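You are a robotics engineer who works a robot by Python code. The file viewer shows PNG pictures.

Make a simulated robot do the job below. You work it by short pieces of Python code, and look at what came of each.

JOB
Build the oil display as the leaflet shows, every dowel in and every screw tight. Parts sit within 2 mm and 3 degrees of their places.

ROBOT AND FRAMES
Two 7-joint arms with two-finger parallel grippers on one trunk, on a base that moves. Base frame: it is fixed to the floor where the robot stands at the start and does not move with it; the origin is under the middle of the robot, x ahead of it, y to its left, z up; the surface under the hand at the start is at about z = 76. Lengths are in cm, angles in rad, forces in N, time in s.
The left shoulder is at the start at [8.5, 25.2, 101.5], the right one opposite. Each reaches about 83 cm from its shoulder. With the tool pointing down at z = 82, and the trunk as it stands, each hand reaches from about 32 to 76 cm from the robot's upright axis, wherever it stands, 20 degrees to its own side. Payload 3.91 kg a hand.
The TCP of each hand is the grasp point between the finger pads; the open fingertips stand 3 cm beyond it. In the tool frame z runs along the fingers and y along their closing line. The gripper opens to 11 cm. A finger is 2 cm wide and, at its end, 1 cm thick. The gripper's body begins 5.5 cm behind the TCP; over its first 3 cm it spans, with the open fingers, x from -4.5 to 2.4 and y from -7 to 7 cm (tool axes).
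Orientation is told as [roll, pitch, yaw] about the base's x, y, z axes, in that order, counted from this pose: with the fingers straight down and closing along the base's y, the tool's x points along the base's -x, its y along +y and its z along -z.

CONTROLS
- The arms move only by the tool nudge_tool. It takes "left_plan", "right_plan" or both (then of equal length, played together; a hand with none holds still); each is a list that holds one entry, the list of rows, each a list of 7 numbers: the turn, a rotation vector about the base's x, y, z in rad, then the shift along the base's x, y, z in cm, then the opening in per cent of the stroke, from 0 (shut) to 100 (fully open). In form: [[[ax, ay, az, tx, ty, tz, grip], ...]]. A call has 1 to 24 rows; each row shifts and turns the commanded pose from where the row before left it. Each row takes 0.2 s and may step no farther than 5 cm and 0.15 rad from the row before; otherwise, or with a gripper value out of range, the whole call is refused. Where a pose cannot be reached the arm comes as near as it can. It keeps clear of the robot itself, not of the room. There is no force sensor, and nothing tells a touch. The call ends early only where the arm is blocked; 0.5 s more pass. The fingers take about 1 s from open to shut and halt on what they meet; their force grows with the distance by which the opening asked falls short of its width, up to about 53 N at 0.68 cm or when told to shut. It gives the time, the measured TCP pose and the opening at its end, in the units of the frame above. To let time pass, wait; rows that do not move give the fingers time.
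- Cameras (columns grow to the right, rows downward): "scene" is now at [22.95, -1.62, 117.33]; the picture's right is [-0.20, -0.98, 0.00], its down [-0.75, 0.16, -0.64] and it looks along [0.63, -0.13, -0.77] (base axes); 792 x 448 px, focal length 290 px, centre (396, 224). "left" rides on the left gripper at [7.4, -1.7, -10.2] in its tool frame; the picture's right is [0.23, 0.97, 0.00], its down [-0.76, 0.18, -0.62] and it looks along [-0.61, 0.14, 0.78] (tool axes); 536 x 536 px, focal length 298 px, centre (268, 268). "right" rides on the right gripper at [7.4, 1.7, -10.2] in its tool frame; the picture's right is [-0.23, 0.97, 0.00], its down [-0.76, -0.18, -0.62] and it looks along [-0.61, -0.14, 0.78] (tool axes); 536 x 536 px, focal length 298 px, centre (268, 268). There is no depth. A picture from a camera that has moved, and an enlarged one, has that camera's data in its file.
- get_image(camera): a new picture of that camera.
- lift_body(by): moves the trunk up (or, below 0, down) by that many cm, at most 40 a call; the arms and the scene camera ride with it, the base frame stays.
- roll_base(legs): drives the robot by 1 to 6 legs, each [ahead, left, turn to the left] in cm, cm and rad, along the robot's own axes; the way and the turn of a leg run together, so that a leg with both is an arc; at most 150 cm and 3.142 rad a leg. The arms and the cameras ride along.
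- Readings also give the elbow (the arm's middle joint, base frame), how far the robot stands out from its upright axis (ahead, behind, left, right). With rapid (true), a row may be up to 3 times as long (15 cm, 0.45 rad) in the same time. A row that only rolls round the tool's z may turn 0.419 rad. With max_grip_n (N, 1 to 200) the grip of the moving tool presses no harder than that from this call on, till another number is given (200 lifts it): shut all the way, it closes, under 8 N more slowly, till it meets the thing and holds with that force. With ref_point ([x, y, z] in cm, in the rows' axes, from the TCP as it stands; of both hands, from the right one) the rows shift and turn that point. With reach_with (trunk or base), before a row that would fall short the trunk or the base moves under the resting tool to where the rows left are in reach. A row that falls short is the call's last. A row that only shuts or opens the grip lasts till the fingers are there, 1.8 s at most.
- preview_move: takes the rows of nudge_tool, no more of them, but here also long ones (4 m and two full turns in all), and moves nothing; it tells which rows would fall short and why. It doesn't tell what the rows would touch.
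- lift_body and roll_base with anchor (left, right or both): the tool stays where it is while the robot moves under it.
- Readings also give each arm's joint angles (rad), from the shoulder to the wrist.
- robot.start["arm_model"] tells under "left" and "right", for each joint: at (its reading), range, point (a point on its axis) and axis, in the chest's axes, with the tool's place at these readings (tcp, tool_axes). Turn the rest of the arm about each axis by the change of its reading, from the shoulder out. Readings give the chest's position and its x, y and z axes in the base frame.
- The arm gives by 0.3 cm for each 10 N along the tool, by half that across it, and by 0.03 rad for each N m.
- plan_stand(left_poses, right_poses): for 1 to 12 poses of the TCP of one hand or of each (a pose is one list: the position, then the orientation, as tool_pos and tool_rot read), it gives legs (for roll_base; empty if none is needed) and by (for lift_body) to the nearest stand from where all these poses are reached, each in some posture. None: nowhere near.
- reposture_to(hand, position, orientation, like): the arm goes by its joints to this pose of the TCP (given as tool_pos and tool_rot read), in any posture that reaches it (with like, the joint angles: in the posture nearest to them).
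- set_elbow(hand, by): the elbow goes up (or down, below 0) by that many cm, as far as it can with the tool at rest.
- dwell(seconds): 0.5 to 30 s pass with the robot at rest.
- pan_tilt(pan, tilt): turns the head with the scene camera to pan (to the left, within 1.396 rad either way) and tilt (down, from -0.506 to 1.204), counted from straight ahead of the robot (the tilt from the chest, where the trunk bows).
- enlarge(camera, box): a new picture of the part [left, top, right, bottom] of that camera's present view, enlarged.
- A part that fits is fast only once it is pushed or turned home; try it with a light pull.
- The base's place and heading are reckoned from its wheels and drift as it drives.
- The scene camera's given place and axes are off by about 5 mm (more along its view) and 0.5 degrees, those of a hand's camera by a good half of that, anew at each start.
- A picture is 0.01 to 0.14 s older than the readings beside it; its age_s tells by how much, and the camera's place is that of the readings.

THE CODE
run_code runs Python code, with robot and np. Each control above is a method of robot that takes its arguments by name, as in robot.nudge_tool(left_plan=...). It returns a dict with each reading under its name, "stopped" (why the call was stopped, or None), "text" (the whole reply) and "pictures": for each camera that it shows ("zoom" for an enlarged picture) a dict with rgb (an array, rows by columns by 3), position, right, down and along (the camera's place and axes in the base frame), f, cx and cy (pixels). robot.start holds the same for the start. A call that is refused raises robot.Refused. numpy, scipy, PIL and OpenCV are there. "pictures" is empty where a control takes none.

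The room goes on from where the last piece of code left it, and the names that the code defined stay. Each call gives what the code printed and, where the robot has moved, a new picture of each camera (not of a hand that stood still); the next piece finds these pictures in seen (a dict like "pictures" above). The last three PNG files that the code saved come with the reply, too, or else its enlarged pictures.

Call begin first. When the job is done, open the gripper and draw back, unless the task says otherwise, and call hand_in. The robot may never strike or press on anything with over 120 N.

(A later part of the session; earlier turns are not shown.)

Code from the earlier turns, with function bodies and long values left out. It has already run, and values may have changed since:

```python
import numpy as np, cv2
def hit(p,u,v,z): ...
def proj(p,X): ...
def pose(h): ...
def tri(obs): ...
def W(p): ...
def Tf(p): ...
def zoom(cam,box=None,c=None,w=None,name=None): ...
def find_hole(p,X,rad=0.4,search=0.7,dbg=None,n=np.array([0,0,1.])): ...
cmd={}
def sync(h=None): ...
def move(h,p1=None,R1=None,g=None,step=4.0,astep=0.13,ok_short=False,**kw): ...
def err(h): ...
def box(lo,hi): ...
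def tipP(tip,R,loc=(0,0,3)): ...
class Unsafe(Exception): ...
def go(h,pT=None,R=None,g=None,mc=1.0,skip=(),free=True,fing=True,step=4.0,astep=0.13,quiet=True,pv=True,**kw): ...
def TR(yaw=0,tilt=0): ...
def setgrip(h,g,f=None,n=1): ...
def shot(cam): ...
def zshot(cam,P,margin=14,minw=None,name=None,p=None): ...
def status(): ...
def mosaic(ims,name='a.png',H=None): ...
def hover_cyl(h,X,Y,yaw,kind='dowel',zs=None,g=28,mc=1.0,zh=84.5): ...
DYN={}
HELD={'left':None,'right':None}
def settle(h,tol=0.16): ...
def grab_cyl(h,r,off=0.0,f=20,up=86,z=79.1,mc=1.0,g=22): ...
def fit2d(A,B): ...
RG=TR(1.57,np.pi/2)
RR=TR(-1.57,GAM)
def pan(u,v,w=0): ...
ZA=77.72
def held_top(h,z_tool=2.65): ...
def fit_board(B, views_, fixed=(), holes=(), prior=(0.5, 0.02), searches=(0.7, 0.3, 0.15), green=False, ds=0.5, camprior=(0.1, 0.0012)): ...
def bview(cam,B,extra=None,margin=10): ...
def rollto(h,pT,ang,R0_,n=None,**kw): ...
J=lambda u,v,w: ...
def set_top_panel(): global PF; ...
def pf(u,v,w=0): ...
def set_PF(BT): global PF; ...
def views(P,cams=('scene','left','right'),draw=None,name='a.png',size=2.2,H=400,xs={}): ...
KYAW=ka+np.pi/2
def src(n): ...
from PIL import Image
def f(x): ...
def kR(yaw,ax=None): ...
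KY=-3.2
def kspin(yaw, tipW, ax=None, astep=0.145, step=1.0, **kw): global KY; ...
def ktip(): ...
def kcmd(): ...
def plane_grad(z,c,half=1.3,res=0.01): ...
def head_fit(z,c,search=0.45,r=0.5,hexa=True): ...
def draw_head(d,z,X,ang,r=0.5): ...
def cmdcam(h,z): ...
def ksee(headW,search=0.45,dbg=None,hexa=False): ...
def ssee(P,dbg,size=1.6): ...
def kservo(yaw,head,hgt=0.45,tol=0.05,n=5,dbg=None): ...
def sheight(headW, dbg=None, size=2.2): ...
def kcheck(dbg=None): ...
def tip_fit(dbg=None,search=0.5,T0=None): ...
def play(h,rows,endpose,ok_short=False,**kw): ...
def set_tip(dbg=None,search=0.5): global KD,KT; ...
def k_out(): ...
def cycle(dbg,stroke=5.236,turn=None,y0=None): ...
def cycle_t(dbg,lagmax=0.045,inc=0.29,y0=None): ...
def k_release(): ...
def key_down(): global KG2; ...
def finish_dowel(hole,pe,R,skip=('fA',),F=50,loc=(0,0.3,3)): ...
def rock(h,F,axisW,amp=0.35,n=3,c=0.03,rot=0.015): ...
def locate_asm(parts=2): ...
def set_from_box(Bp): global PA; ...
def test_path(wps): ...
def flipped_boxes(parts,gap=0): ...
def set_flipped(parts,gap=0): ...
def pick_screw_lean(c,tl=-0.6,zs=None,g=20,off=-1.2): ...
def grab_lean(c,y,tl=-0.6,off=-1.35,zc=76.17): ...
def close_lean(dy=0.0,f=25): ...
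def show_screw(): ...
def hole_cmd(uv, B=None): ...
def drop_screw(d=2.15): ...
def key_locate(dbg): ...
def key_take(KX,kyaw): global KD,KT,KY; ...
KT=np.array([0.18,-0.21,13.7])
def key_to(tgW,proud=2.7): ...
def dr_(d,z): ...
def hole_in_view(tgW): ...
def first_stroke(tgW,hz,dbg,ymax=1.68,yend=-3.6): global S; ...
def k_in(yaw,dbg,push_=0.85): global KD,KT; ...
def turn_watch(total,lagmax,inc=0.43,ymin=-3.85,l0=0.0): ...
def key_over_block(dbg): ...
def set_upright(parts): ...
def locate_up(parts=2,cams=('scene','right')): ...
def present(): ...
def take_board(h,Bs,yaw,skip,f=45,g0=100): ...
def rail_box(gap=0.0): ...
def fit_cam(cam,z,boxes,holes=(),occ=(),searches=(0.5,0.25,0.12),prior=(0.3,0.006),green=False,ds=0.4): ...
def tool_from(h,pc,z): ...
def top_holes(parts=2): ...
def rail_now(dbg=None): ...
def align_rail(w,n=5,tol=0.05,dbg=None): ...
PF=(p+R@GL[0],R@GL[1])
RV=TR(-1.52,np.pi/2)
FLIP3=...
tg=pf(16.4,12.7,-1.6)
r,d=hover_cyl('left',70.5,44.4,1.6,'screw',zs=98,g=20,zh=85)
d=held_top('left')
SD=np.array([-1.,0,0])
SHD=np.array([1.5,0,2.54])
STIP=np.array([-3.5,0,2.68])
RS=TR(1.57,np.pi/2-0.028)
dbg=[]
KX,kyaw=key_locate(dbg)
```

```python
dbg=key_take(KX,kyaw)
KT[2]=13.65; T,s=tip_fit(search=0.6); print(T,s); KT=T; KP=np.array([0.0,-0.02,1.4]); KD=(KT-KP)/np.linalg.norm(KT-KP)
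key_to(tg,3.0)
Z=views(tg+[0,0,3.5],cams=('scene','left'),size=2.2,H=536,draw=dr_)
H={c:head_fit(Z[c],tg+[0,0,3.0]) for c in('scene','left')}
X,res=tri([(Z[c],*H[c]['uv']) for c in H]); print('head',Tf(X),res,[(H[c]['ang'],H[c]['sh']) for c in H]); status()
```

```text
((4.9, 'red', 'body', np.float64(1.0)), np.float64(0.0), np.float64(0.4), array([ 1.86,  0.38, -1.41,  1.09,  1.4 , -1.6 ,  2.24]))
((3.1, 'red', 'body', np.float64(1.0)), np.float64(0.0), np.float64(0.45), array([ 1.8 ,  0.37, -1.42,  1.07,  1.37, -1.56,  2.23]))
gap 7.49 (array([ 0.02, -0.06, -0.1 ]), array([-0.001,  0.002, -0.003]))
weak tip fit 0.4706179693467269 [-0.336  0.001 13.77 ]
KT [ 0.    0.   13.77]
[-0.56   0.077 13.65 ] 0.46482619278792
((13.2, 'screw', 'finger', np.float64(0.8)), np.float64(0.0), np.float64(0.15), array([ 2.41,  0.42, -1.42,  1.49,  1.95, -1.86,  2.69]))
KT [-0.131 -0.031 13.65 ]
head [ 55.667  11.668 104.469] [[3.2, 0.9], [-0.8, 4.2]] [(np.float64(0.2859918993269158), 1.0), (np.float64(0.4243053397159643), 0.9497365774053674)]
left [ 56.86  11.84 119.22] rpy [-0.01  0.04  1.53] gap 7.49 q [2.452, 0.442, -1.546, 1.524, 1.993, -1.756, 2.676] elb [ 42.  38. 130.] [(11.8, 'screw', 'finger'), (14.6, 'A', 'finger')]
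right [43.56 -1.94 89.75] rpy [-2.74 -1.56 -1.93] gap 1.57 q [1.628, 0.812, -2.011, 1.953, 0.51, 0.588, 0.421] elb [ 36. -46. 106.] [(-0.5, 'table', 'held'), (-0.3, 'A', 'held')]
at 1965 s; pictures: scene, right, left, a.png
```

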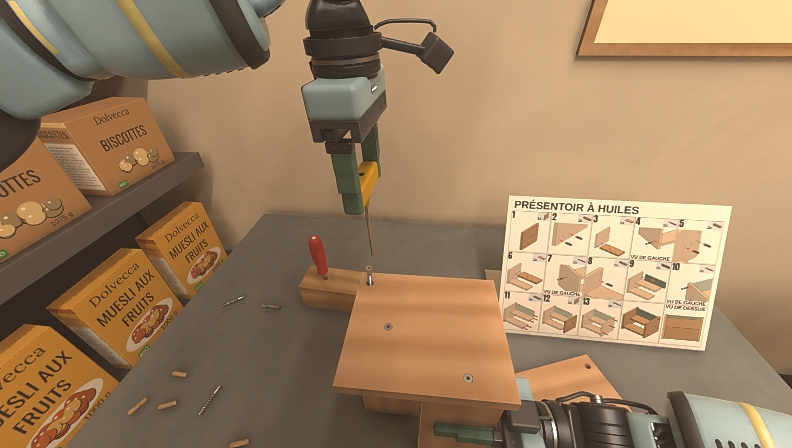

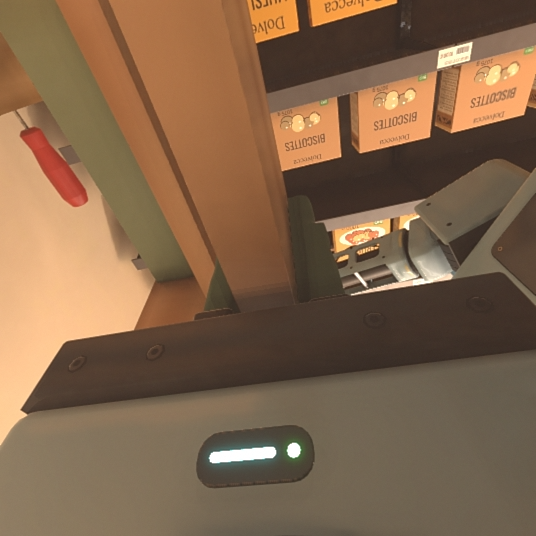

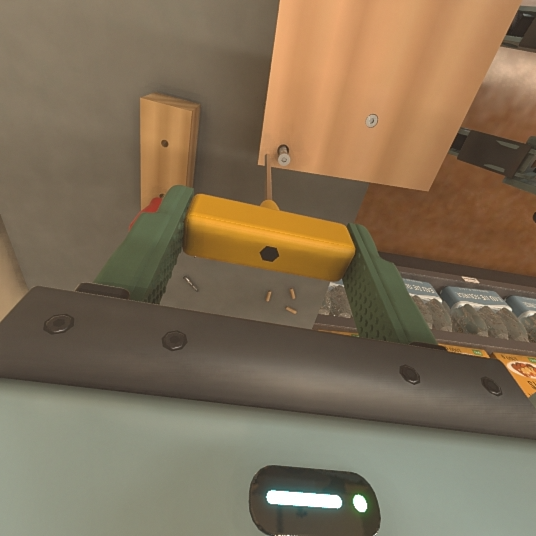

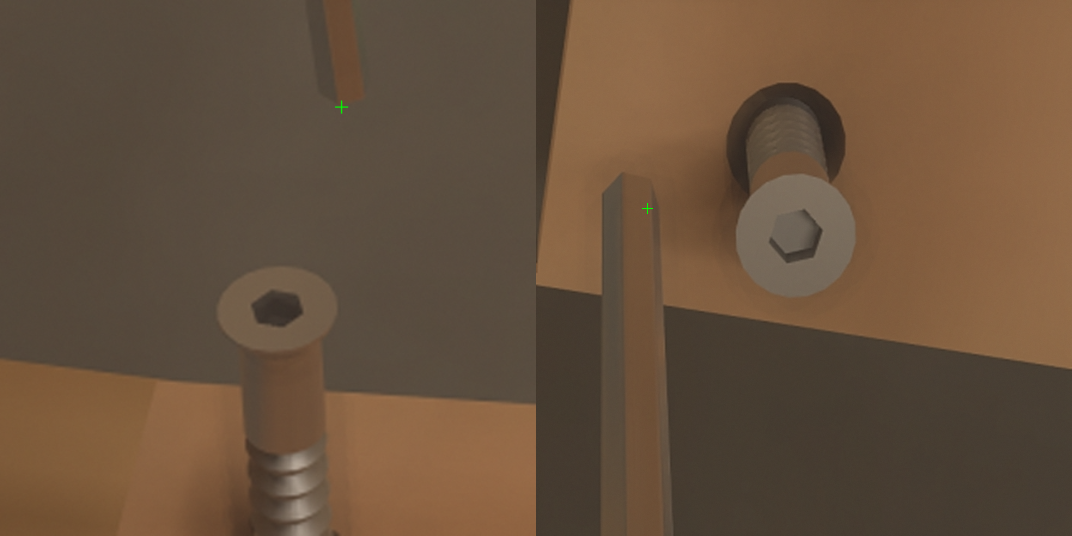

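```python
dbg=[]; set_tip(dbg,search=0.3); print(KT); kspin(KY,kcmd())
first_stroke(tg,104.47,dbg); d0=dbg[:2]
for i in range(4): cycle(dbg)
mosaic(d0+dbg[-4:],'a.png',300)
```

```text
[-0.13  -0.035 13.65 ]
lean [0.06 0.01 0.  ] 0.54 0.84 ang 0.4 0.94
first [(0.02, 0.07)] tip z 104.02>103.86 (104.19907628215475, 0.83) (array([ 0.14, -0.03,  0.45]), array([-0.01 ,  0.   ,  0.007])) [0.01 0.01]
2 in [(0.01, 0.07)] tip z 103.92>103.68 lag 0.009 [-0.009 -0.006  0.013] head 103.93 seen 103.92 (0.84) proud 2.44 seat 0.01 q [ 2.39 -1.79 -2.36] vise -0.006 [-0.12 -0.04]
3 in [(0.01, 0.08)] tip z 103.59>103.44 lag 0.006 [-0.003  0.001  0.016] head 103.68 seen 103.69 (0.84) proud 2.19 seat 0.00 q [ 2.37 -1.79 -2.36] vise -0.008 [-0.11 -0.03]
4 in [(0.02, 0.06)] tip z 103.35>102.99 lag 0.012 [-0.006 -0.002  0.011] head 103.38 seen 103.48 (0.84) proud 1.89 seat 0.02 q [ 2.36 -1.82 -2.35] vise -0.012 [-0.13 -0.02]
5 in [(0.02, 0.06)] tip z 103.16>102.77 lag 0.012 [-0.008 -0.005  0.016] head 103.12 seen 103.21 (0.85) proud 1.63 seat 0.01 q [ 2.38 -1.79 -2.35] vise -0.011 [-0.13 -0.02]
at 2055 s; pictures: scene, right, left, a.png
```

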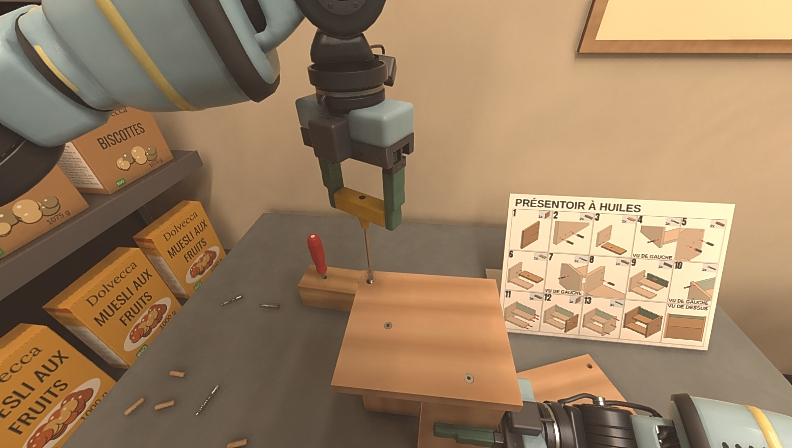

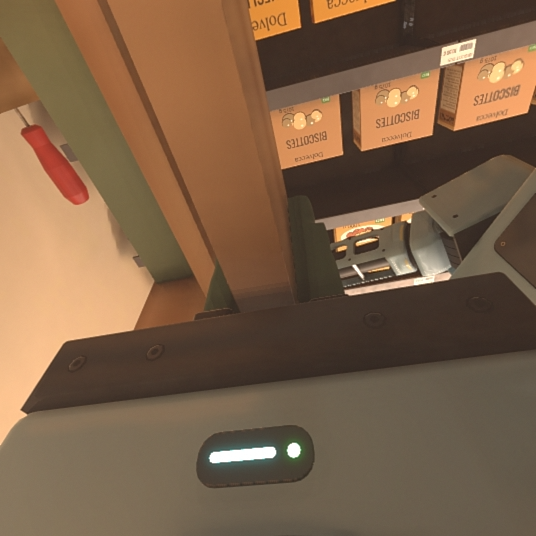

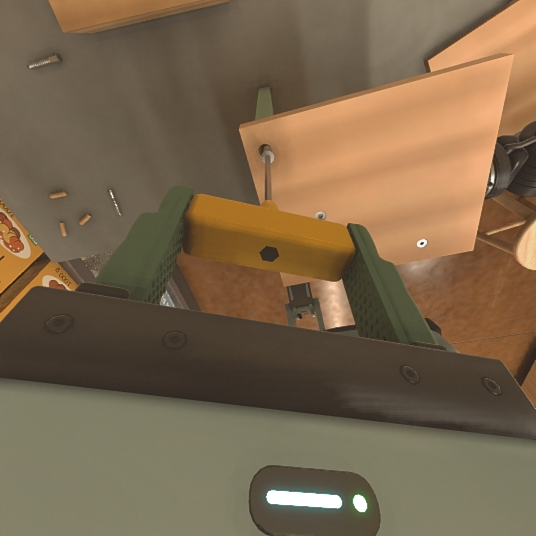

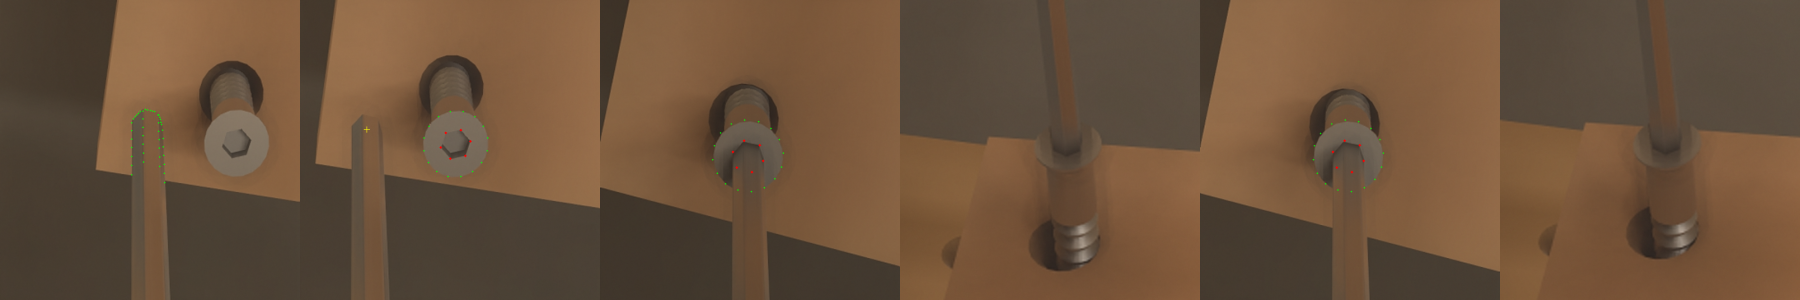

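```python
dbg=[]; z=ssee(tg+[0,0,0.6],dbg,1.4)
set_top_panel(); B=flipped_boxes(3)
zr=shot('right'); zl=shot('left'); 
BT,ims,inf=fit_board(B[0],[bview('scene',B[0]),('left',zl)],prior=(0.5,0.03)); set_PF(BT); B=flipped_boxes(3)
Br_,ims,inf=fit_board(B[3],[('right',zr),('left',zl)],fixed=B[:3],green=True,prior=(0.3,0.05),camprior=(0.2,0.003),searches=(0.6,0.3,0.15))
M=PF[1].T@Br_[1]; print((PF[1].T@(Br_[0]-PF[0])).round(2),M.round(3),inf['sd'])
mosaic(dbg+ims,'a.png',536)
```

```text
[16.31 11.08 11.88] [[-0.002 -0.075 -0.997]
 [-0.003  0.997 -0.075]
 [ 1.     0.003 -0.002]] [0.026 0.029 0.061 0.002 0.002 0.01 ]
at 2055 s; pictures: a.png
```

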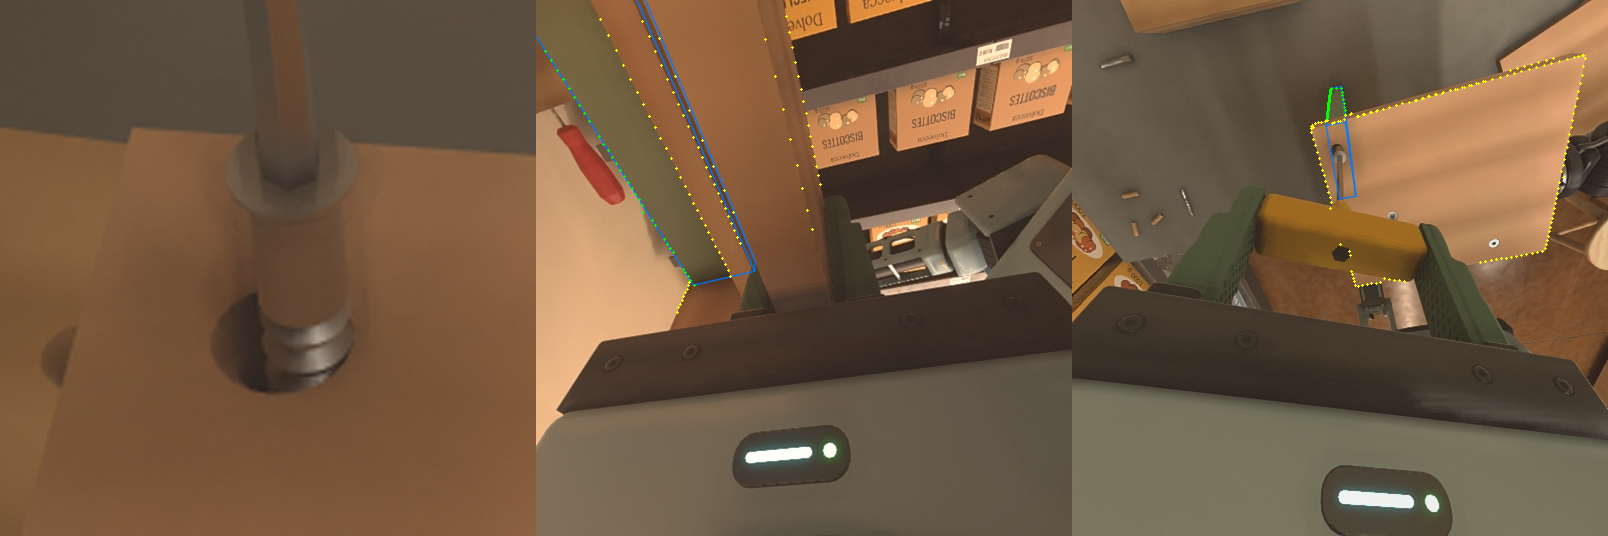

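```python
def rail_yaw(show=False):
    set_top_panel(); B=flipped_boxes(3); zr=shot('right'); zl=shot('left')
    BT,_,_=fit_board(B[0],[bview('scene',B[0]),('left',zl)],prior=(0.5,0.03)); set_PF(BT); B=flipped_boxes(3)
    Br_,ims,inf=fit_board(B[3],[('right',zr),('left',zl)],fixed=B[:3],green=True,prior=(0.3,0.05),camprior=(0.2,0.003),searches=(0.6,0.3,0.15))
    M=PF[1].T@Br_[1]; return (PF[1].T@(Br_[0]-PF[0])).round(2),round(float(M[0,1]),3)
dbg=[]
for i in range(5):
    pr=cycle(dbg)
    if err('left')[1][2]>0.04 or pr<0.35: break
print(rail_yaw()); mosaic(dbg[1::2],'a.png',360)
```

```text
6 in [(0.03, 0.06)] tip z 102.73>102.54 lag 0.008 [-0.002 -0.008  0.016] head 102.87 seen 102.95 (0.89) proud 1.38 seat 0.01 q [ 2.36 -1.8  -2.35] vise -0.012 [-0.13 -0.01]
7 in [(0.03, 0.06)] tip z 102.63>102.41 lag 0.005 [-0.002 -0.005  0.018] head 102.67 seen 102.74 (0.90) proud 1.18 seat 0.01 q [ 2.35 -1.82 -2.34] vise -0.009 [-0.13 -0.01]
8 in [(0.04, 0.05)] tip z 102.34>102.03 lag 0.008 [-0.006 -0.009  0.017] head 102.43 seen 102.58 (0.90) proud 0.94 seat 0.02 q [ 2.35 -1.79 -2.34] vise -0.022 [-0.15 -0.  ]
9 in [(0.03, 0.05)] tip z 102.19>101.92 lag 0.009 [-0.008 -0.006  0.026] head 102.21 seen 102.29 (0.90) proud 0.72 seat 0.02 q [ 2.37 -1.77 -2.34] vise -0.013 [-0.14 -0.  ]
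10 in [(0.03, 0.05)] tip z 101.92>101.75 lag 0.006 [-0.007 -0.005  0.021] head 102.02 seen 102.10 (0.90) proud 0.53 seat 0.02 q [ 2.33 -1.81 -2.33] vise -0.019 [-0.13  0.  ]
(array([16.35, 11.06, 12.27]), -0.027)
at 2155 s; pictures: scene, left, a.png
```

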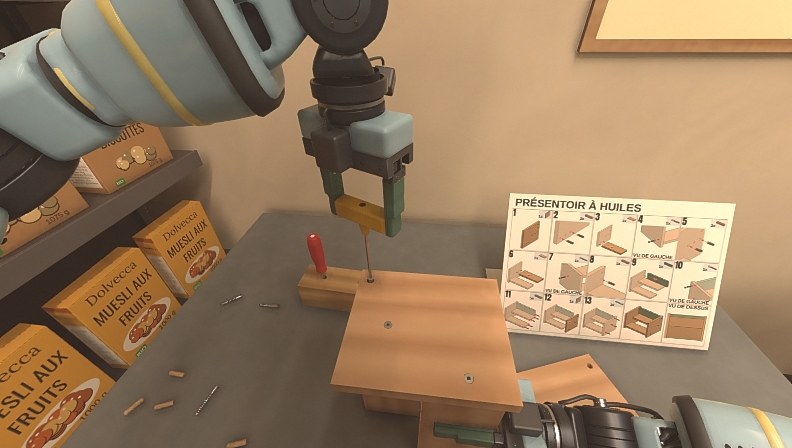

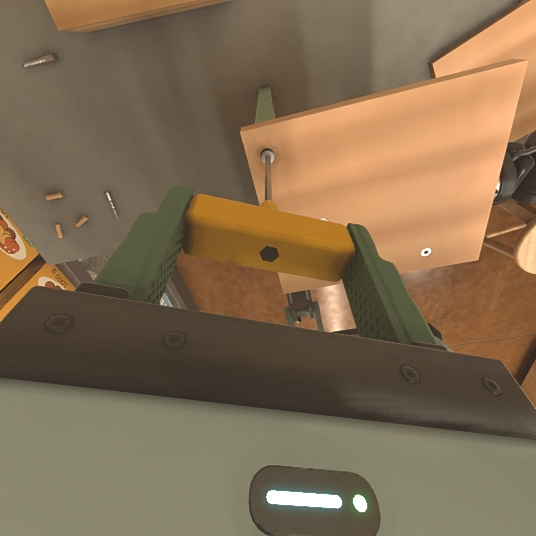

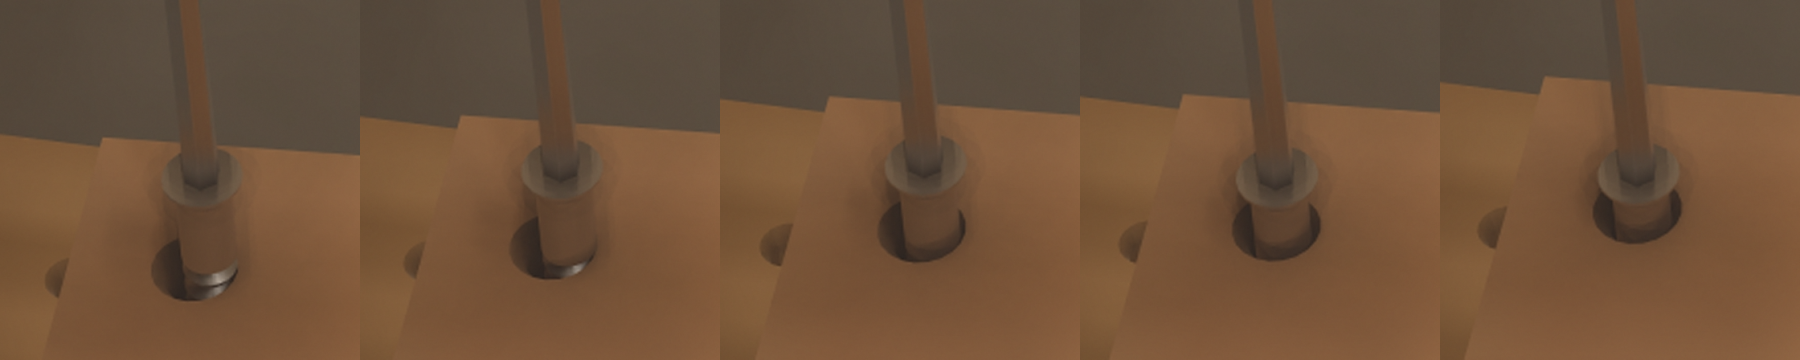

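```python
dbg=[]; cycle(dbg); dbg=[]
for i in range(3):
    if cycle_t(dbg,lagmax=0.08,inc=0.22): print('TIGHT'); break
mosaic(dbg[-4:],'a.png',360)
```

```text
11 in [(0.06, 0.03)] tip z 101.73>101.40 lag 0.004 [-0.006 -0.011  0.028] head 101.76 seen 101.86 (0.91) proud 0.27 seat 0.04 q [ 2.34 -1.79 -2.32] vise -0.021 [-0.14  0.01]
 turn [(0.22, 23), (0.44, 26), (0.66, 27), (0.88, 30), (1.1, 30), (1.32, 24), (1.54, 26), (1.76, 30), (1.98, 24), (2.2, 26), (2.42, 29), (2.64, 26), (2.86, 32), (3.08, 29), (3.3, 28), (3.52, 33), (3.74, 28), (3.96, 31), (4.18, 30), (4.4, 29), (4.62, 34), (4.84, 31), (5.06, 26), (5.24, 33)] vise -22
12 in [(0.07, 0.01)] tip z 101.58>101.13 proud -0.04 seat 0.02 gaps 7.49 1.57
 turn [(0.22, 34), (0.44, 30), (0.66, 35), (0.88, 34), (1.1, 38), (1.32, 34), (1.54, 34), (1.76, 33), (1.98, 32), (2.2, 35), (2.42, 38), (2.64, 40), (2.86, 31), (3.08, 36), (3.3, 38), (3.52, 37), (3.74, 62), (3.79, 69), (3.84, 74), (3.89, 74), (3.94, 82)] vise -34
13 in [(0.03, 0.05)] tip z 101.20>101.01 proud -0.22 seat 0.01 gaps 7.49 1.57
TIGHT
at 2231 s; pictures: scene, right, left, a.png
```

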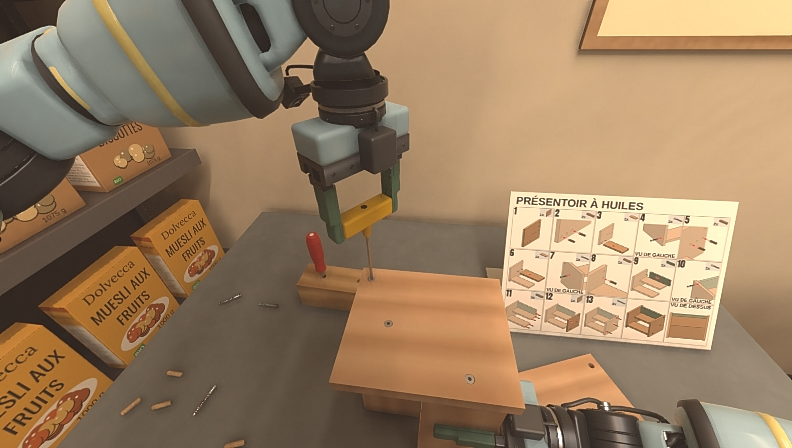

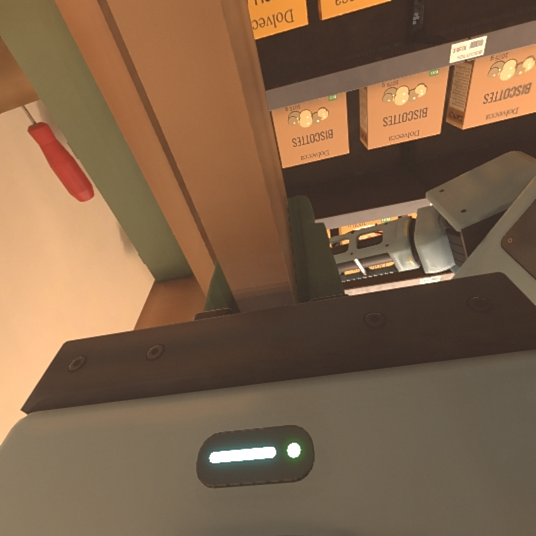

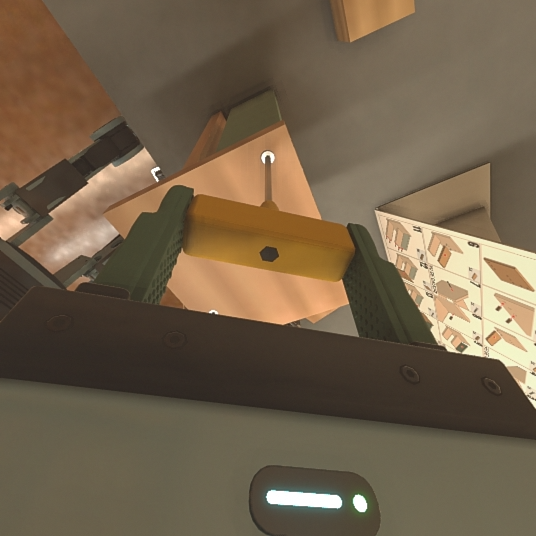

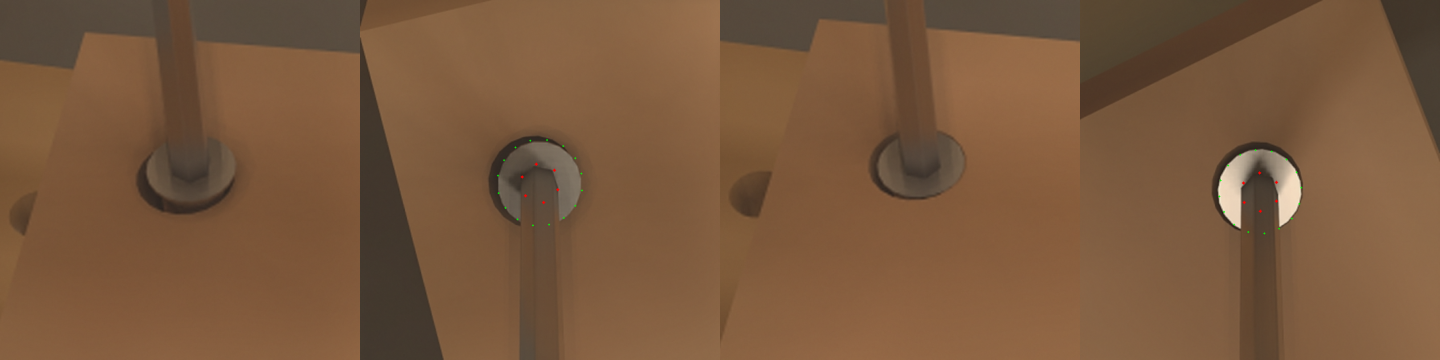

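```python
k_release(); kspin(KYAW,kcmd()); DYN.pop('screw'); set_top_panel(); set_flipped(3)
dbg=[]; hole=key_over_block(dbg); key_down()
go('left',(69,22,107),TR(1.54,0),g=30,quiet=False); go('left',(60,34,103),TR(1.57,0.8),quiet=False); go('left',(52,27,91),TR(1.57,1.6),quiet=False)
print(rail_yaw())
z=zshot('left',[pf(17.6,4,-1.6),pf(17.6,15,2)],margin=3,name='a.png'); status()
```

```text
released (array([0.01, 0.16, 0.45]), array([-0.009, -0.018, -0.003])) (array([-0.03, -0.  ,  0.22]), array([ 0.019, -0.004, -0.015]))
(array([-0.05, -0.01,  0.05]), array([ 0.005,  0.001, -0.007]))
((6.6, 'red', 'finger', np.float64(1.0)), np.float64(0.0), np.float64(0.55), array([ 2.25,  0.34, -2.02,  1.08,  1.96, -1.37,  2.19]))
[70.83 18.8  82.4 ] [-0.26 -0.11 -3.02] 0.56 1.0
[70.92 18.74 82.4 ] [ 0.09 -0.05 -1.  ] 0.57 0.86
95.2 (array([0.1 , 0.06, 0.9 ]), array([0.004, 0.   , 0.001]))
Traceback (most recent call last):
  File "code226", line 2, in <module>
    dbg=[]; hole=key_over_block(dbg); key_down()
                                      ~~~~~~~~^^
  File "code151", line 6, in key_down
    if e[0][2]>0.5: raise Unsafe('key blocked')
                    ^^^^^^^^^^^^^^^^^^^^^^^^^^^
Unsafe: key blocked
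at 2245 s; pictures: scene, right, left, 3566_zoom.png, 3569_zoom.png
```

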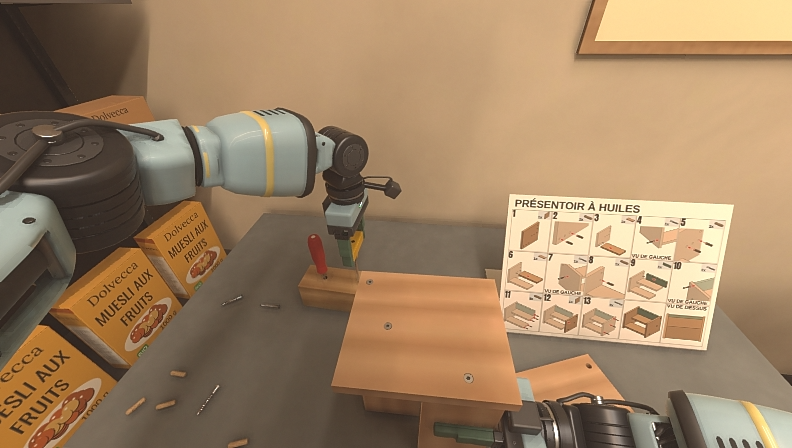

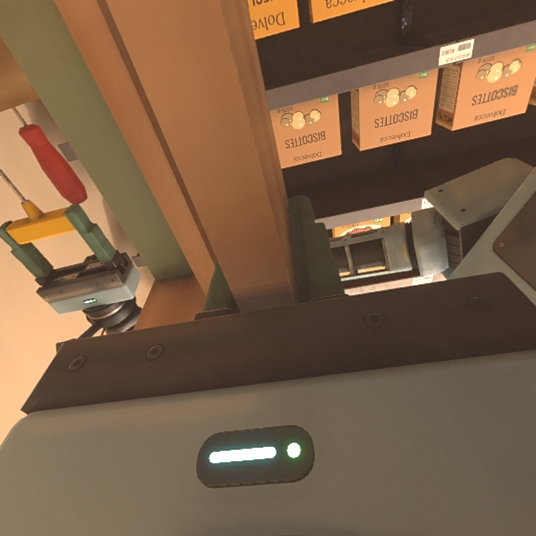

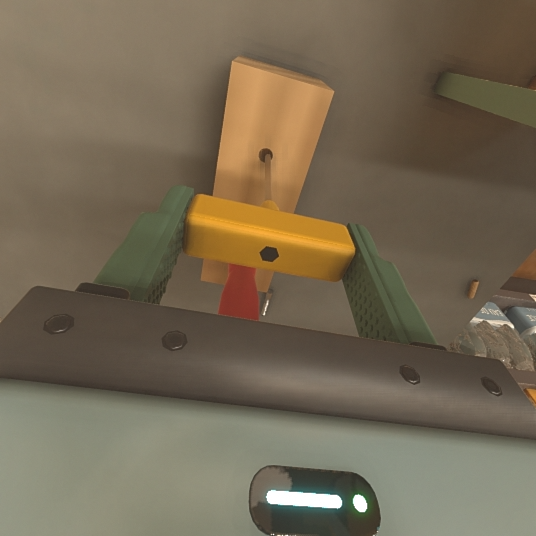

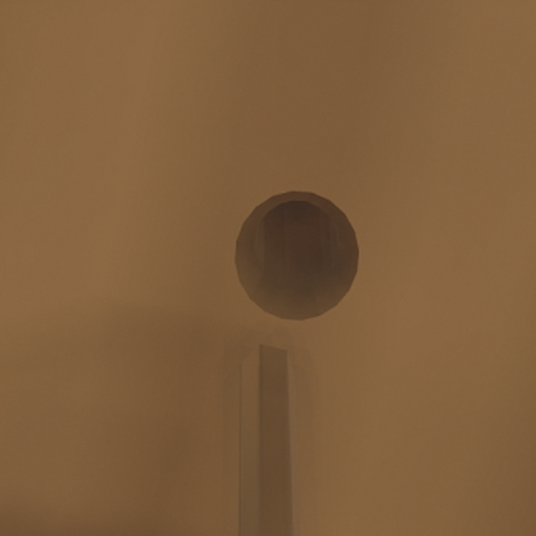

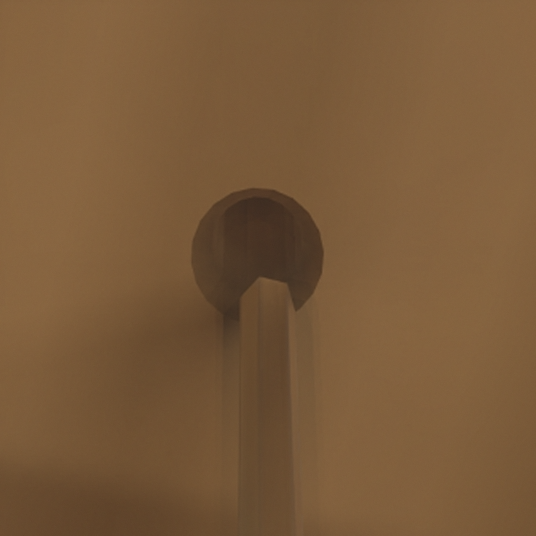

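```python
def key_down():
    global KG2
    R=kR(KYAW)
    for k in range(4):
        t=kcmd(); t[2]=82.75; move('left',tipP(t,R,KT),R,step=0.6); set_tip(search=0.15)
        for i in range(3):
            z=cmdcam('left',zoom('left',c=proj(cmdcam('left',shot('left')),kcmd()),w=56)); H=head_fit(z,np.r_[kcmd()[:2],82.4],search=0.5,r=0.56,hexa=False)
            e=H['X']-kcmd(); e[2]=0; print(' hole',Tf(e).round(2))
            if np.linalg.norm(e)<0.08: break
            move('left',tipP(kcmd()+0.6*e,R,KT),R)
        move('left',cmd['left'][0]+[0,0,-1.0],step=0.3); e=err('left')[0][2]
        if e<0.3:
            move('left',cmd['left'][0]+[0,0,-0.6],step=0.3); e=err('left')[0][2]
            if e<0.3: break
    else: raise Unsafe('key blocked')
    p=Tf(cmd['left'][0])
    for z in (93.5,92,90.3):
        move('left',W((p[0],p[1],z)),R,step=0.6); e=err('left')
        if e[0][2]>0.5: raise Unsafe('key blocked')
    KG2=Tf(pose('left')[0]); setgrip('left',100); setgrip('left',100)
    go('left',(p[0],p[1],98),R,skip=('key','red'))
key_down()
go('left',(69,22,107),TR(1.54,0),g=30,quiet=False); go('left',(60,34,103),TR(1.57,0.8),quiet=False); go('left',(52,27,91),TR(1.57,1.6),quiet=False)
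print(rail_yaw())
z=zshot('left',[pf(17.6,4,-1.6),pf(17.6,15,2)],margin=3,name='a.png'); status()
```

```text
hole [ 0.32 -0.01  0.  ]
 hole [ 0.1  -0.06  0.  ]
 hole [-0.02 -0.06  0.  ]
((6.5, 'red', 'finger', np.float64(0.25)), np.float64(0.0), np.float64(0.52), array([ 2.42,  0.44, -2.02,  1.19,  2.02, -1.48,  2.19]))
((6.8, 'rack', 'elbow', np.float64(1.0)), np.float64(0.0), np.float64(0.44), array([ 2.16,  1.13, -1.79,  1.51,  2.42, -1.26,  1.78]))
((5.6, 'rack', 'elbow', np.float64(0.5)), np.float64(0.37), np.float64(0.0), array([ 0.97,  1.08, -0.94,  1.56,  2.86, -1.19,  1.21]))
(array([16.37, 11.14, 11.98]), 0.002)
left [51.85 27.24 91.24] rpy [-3.12  1.54 -1.55] gap 3.36 q [0.953, 1.072, -0.932, 1.557, 2.859, -1.201, 1.215] elb [ 24.  55. 101.] [(7.7, 'rack', 'elbow'), (9.3, 'table', 'wrist')]
right [43.51 -2.13 89.69] rpy [-2.89 -1.55 -1.77] gap 1.57 q [1.651, 0.799, -2.046, 1.948, 0.559, 0.613, 0.379] elb [ 37. -46. 106.] [(-0.6, 'table', 'held'), (-0.1, 'A', 'held')]
at 2259 s; pictures: scene, right, left, a.png
```

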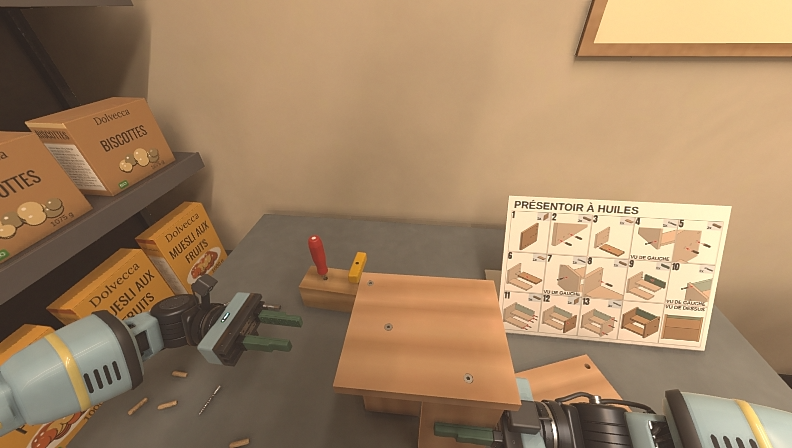

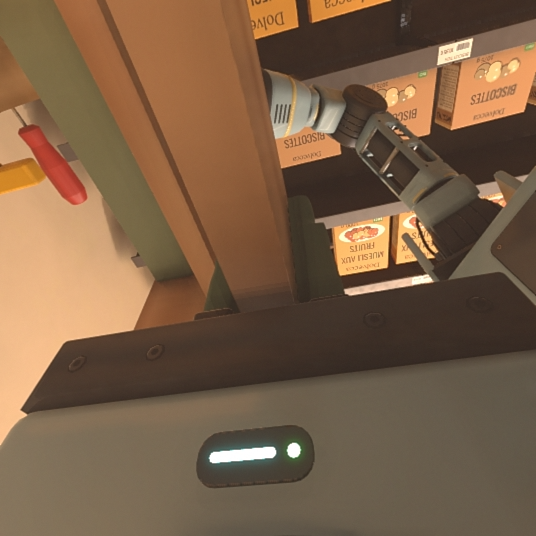

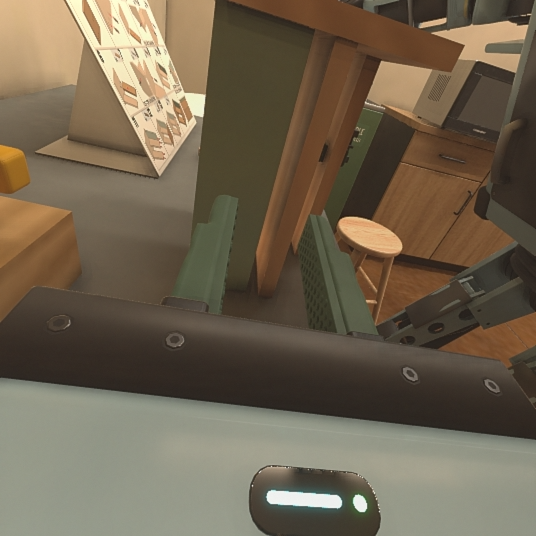

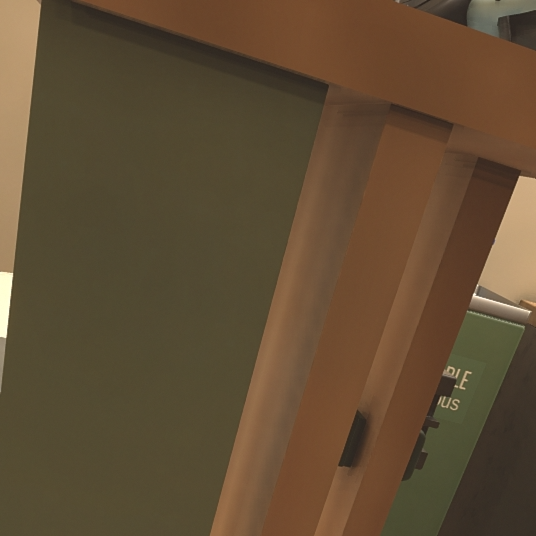

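```python
go('left',(52,36,98),TR(1.57,1.0),quiet=False); go('left',(50,40,99),TR(1.57,0.3),quiet=False)
for k in ('A','s1','s2','s3'): DYN.pop(k,None)
sync('right')
rollto('right',(43.5,-2,93),np.pi,RV,skip=('htable',),mc=0.5)
for p_,a in FLIP3[-2::-1]: rollto('right',p_,a,RV)
RV=TR(1.2-np.pi,np.pi/2); PT=np.array([54,-4])+3.45*np.array([np.cos(1.2),np.sin(1.2)])
rollto('right',(*PT,96),0,RV); rollto('right',(*PT,89.5),0,RV,mc=0.5,skip=('htable',))
for z in (88.2,87.7,87.4,87.15,86.9):
    move('right',W((*PT,z)),step=0.4); e=err('right'); print(z,e)
    if e[0][2]>0.15: break
status()
```

```text
((3.7, 'rack', 'elbow', np.float64(1.0)), np.float64(0.0), np.float64(0.45), array([ 1.28,  1.36, -0.97,  1.71,  2.41, -1.26,  1.68]))
((3.5, 'rack', 'elbow', np.float64(0.4)), np.float64(0.0), np.float64(0.44), array([ 1.41,  1.36, -0.88,  1.95,  1.76, -1.56,  2.14]))
((2.7, 'B', 'cam', np.float64(0.5)), np.float64(0.0), np.float64(0.47), array([ 1.74,  0.83, -2.05,  2.04,  0.57,  0.54,  0.43]))
((5.2, 'table', 'held', np.float64(0.33)), np.float64(0.0), np.float64(0.35), array([ 1.9 ,  0.89, -2.03,  2.17,  0.6 ,  0.47,  0.56]))
((7.0, 'key', 'held', np.float64(0.75)), np.float64(0.0), np.float64(0.42), array([ 1.88,  0.89, -1.9 ,  2.1 ,  0.41,  0.48,  0.27]))
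((9.5, 'key', 'held', np.float64(0.25)), np.float64(0.0), np.float64(0.53), array([ 1.78,  0.87, -1.76,  1.99,  0.21,  0.52, -0.07]))
((12.6, 'gusset', 'cam', np.float64(0.5)), np.float64(0.0), np.float64(0.6), array([ 1.69,  0.85, -1.62,  1.92,  0.02,  0.55, -0.63]))
((13.3, 'gusset', 'wrist', np.float64(1.0)), np.float64(0.0), np.float64(0.68), array([ 1.55,  0.81, -1.42,  1.84, -0.22,  0.61, -1.12]))
((12.3, 'key', 'held', np.float64(1.0)), np.float64(0.0), np.float64(0.72), array([ 1.43,  0.77, -1.25,  1.8 , -0.41,  0.66, -1.56]))
((6.0, 'block', 'held', np.float64(1.0)), np.float64(0.0), np.float64(0.54), array([ 1.19,  0.77, -1.22,  1.97, -0.45,  0.1 , -1.72]))
((4.5, 'B', 'held', np.float64(1.0)), np.float64(0.0), np.float64(0.69), array([ 0.99,  0.69, -1.1 ,  1.82, -0.48,  0.23, -1.86]))
88.2 (array([-0.  ,  0.05, -0.29]), array([ 0.02 , -0.001, -0.004]))
87.7 (array([0.04, 0.21, 0.18]), array([ 0.016,  0.001, -0.006]))
left [50.03 39.9  99.02] rpy [0.   0.3  1.57] gap 3.36 q [1.396, 1.354, -0.857, 1.953, 1.761, -1.571, 2.142] elb [ 23.  59. 112.] [(3.7, 'rack', 'elbow'), (19.9, 'red', 'finger')]
right [55.29 -0.57 87.88] rpy [-2.69  1.56  1.64] gap 1.57 q [0.925, 0.646, -1.049, 1.772, -0.506, 0.283, -1.888] elb [ 28. -41.  92.] [(0.4, 'table', 'held'), (4.1, 'B', 'fore')]
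at 2282 s; pictures: scene, right, left
```

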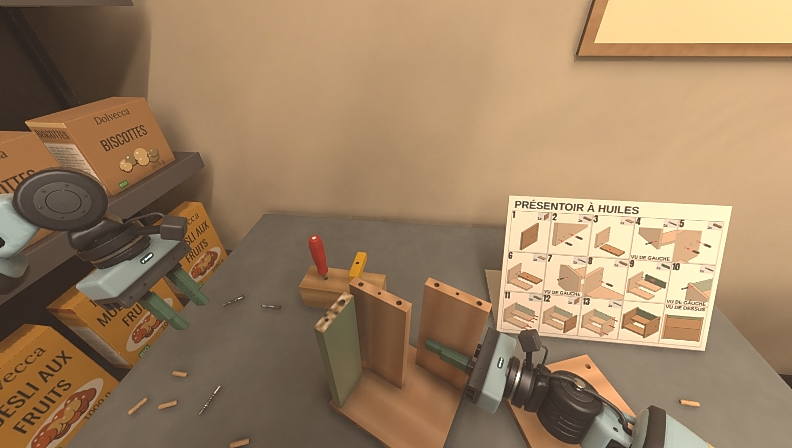

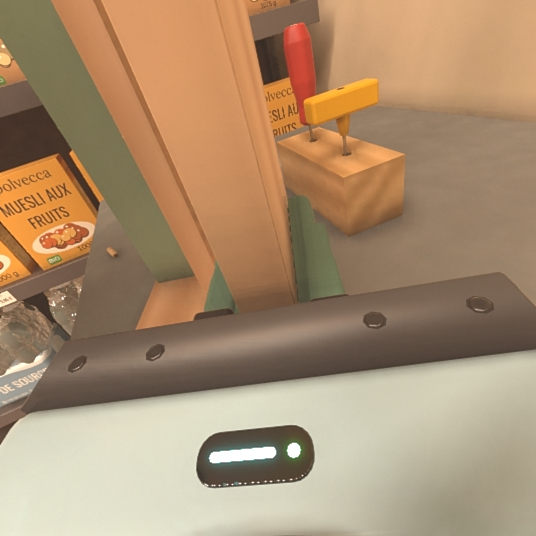

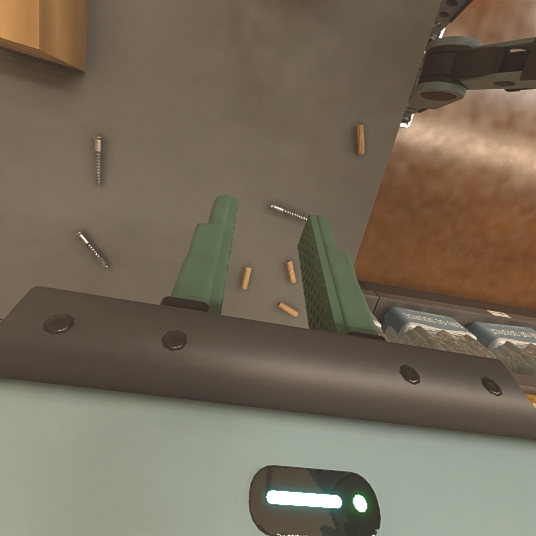

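```python
move('right',W((*PT,87.35)),step=0.4); print(err('right'))
set_top_panel(); set_from_box((pf(8,6.3,-0.8),PF[1],None))
setgrip('right',40); HELD['right']=None; sync('right')
move('right',cmd['right'][0]+RV@[0,0,-9]+[0,0,2],step=2); set_upright(3)
go('right',(52,-16,100),TR(-1.7,1.0),quiet=False); go('right',(54,-14,110),RR,g=20,quiet=False)
TH5=[(0,0),(6.4,0),(9.6,5.6),(16,5.6),(16.4,9.4)]; TS3=[(3.2,0),(12.8,5.6),(16.4,12.7)]
def locate_top(I=range(5),w=24):
    global PA
    P=[pan(*TH5[i],w) for i in I]; z=zshot('scene',[pan(*a,w) for a in TH5+TS3],margin=20); A=[];Q=[]
    for i,X in zip(I,P):
        f=find_hole(z,X,search=0.9)
        if f is not None and 0.7<f[2]<1.25: A.append([*TH5[i],0]); Q.append(Tf(hit(z,*f[0],ZA+w)))
    th,R,t,e=fit2d(np.array(A,float),np.array(Q)); t[2]=ZA; PA=(R,t); set_upright(3); print('top',len(A),round(th,4),t.round(2),round(e,3),'res',np.round([(R.T@(q-t))[:2]-a[:2] for a,q in zip(A,Q)],2).tolist()); return z
z=locate_top(); d=z['rgb'].copy()
for a in TH5+TS3: cv2.circle(d,tuple(int(k) for k in proj(z,pan(*a,24))),2,(0,255,0),-1)
Image.fromarray(d).save('a.png'); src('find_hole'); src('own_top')
```

```text
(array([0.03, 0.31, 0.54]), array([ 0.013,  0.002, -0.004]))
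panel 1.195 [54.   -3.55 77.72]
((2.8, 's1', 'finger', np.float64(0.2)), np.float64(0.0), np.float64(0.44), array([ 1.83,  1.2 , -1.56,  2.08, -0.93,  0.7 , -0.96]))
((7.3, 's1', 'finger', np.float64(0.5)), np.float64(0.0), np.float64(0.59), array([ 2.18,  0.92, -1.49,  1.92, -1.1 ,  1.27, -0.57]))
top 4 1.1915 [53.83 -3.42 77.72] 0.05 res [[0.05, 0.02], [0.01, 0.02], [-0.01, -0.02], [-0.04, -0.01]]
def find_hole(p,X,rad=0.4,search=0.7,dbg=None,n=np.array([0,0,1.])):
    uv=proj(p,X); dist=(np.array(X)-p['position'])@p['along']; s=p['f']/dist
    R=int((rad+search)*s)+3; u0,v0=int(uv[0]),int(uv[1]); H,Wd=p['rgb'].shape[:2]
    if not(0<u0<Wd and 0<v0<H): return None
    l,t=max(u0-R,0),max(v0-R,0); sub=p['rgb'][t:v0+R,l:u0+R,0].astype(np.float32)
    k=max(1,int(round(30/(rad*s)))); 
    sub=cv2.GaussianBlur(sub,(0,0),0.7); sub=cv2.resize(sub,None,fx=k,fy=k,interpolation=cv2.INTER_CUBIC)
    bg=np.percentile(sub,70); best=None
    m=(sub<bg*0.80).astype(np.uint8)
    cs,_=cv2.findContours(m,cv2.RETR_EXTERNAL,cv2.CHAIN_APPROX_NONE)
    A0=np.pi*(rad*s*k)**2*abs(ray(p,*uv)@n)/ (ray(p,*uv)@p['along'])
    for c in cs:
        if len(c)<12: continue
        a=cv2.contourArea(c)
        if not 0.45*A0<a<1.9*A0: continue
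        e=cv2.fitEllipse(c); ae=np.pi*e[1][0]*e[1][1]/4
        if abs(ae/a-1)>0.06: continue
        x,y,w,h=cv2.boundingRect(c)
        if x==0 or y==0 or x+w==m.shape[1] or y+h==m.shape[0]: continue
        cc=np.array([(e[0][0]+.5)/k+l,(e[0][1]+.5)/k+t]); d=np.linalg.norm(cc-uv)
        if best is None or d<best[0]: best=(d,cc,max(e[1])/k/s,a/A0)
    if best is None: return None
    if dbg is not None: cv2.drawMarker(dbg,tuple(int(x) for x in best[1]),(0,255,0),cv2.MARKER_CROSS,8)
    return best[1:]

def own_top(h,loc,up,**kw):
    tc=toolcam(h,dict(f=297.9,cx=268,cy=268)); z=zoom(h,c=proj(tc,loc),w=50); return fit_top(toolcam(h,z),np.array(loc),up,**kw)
at 2288 s; pictures: scene, right, a.png
```

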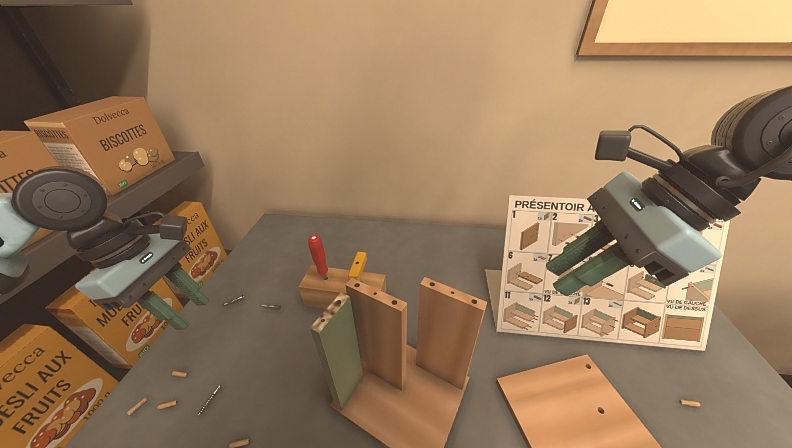

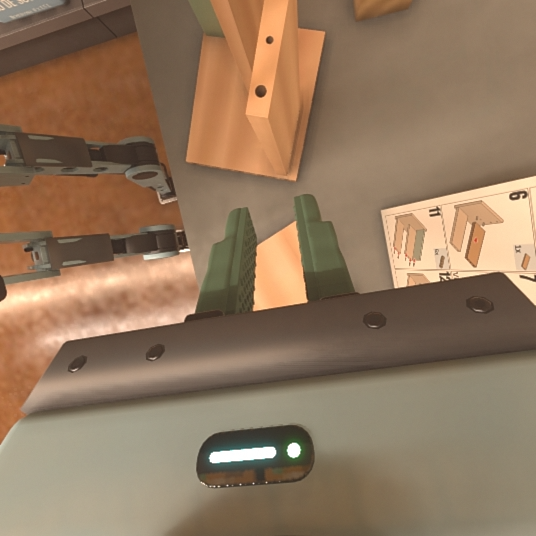

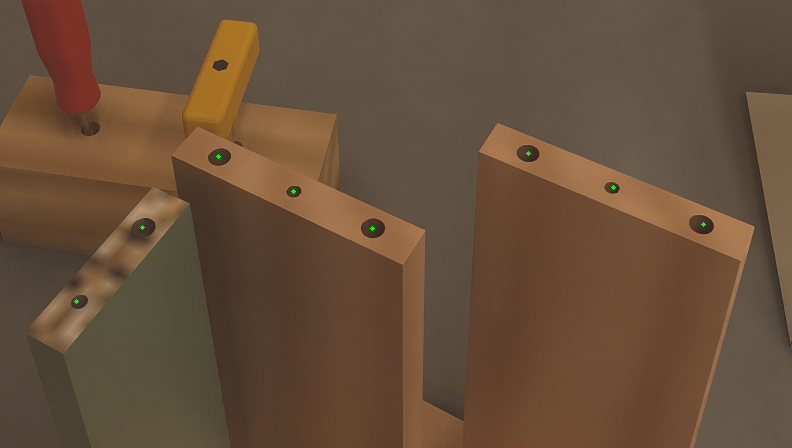

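```python
ZA=77.56; z=locate_top()
HO=np.array([58.,22,108])
def present():
    go('left',(54,38,104),TR(1.57,0.5)); go('left',(57,32,107),TR(1.57,1.0)); go('left',Tf(tipP(W(HO),RG,(2.6,0,2.65))),RG,quiet=False)
r,d=hover_cyl('left',39.9,33.2,1.57,zs=92)
grab_cyl('left',r,off=1.0,z=79.1)
mosaic([d,held_top('left')],'a.png',400); status()
present()
```

```text
top 4 1.1915 [53.96 -3.41 77.56] 0.009 res [[0.01, 0.0], [-0.0, 0.0], [-0.0, -0.01], [-0.0, 0.0]]
{'c': array([39.8, 32.4, 76.4]), 'ang': np.float64(1.95), 'L': np.float64(3.16), 'w': np.float64(0.8), 'yaw': np.float64(1.95)}
gap 0.65 0.65
left [39.23 33.38 86.03] rpy [0.   0.   1.95] gap 0.65 q [1.108, 1.318, -1.047, 2.407, 1.18, -1.492, 2.997] elb [ 22.  59. 109.] [(4.0, 'rack', 'elbow'), (6.4, 's3', 'cam')]
right [ 54.06 -13.79 109.75] rpy [ 0.    0.55 -1.56] gap 2.18 q [2.152, 0.913, -1.468, 1.922, -1.112, 1.278, -0.565] elb [ 36. -48. 120.] [(8.8, 's1', 'finger'), (18.2, 's2', 'finger')]
((7.1, 'rack', 'elbow', np.float64(0.25)), np.float64(0.0), np.float64(0.29), array([ 1.1 ,  0.93, -0.57,  1.63,  2.57, -1.19,  1.79]))
at 2301 s; pictures: scene, left, a.png
```

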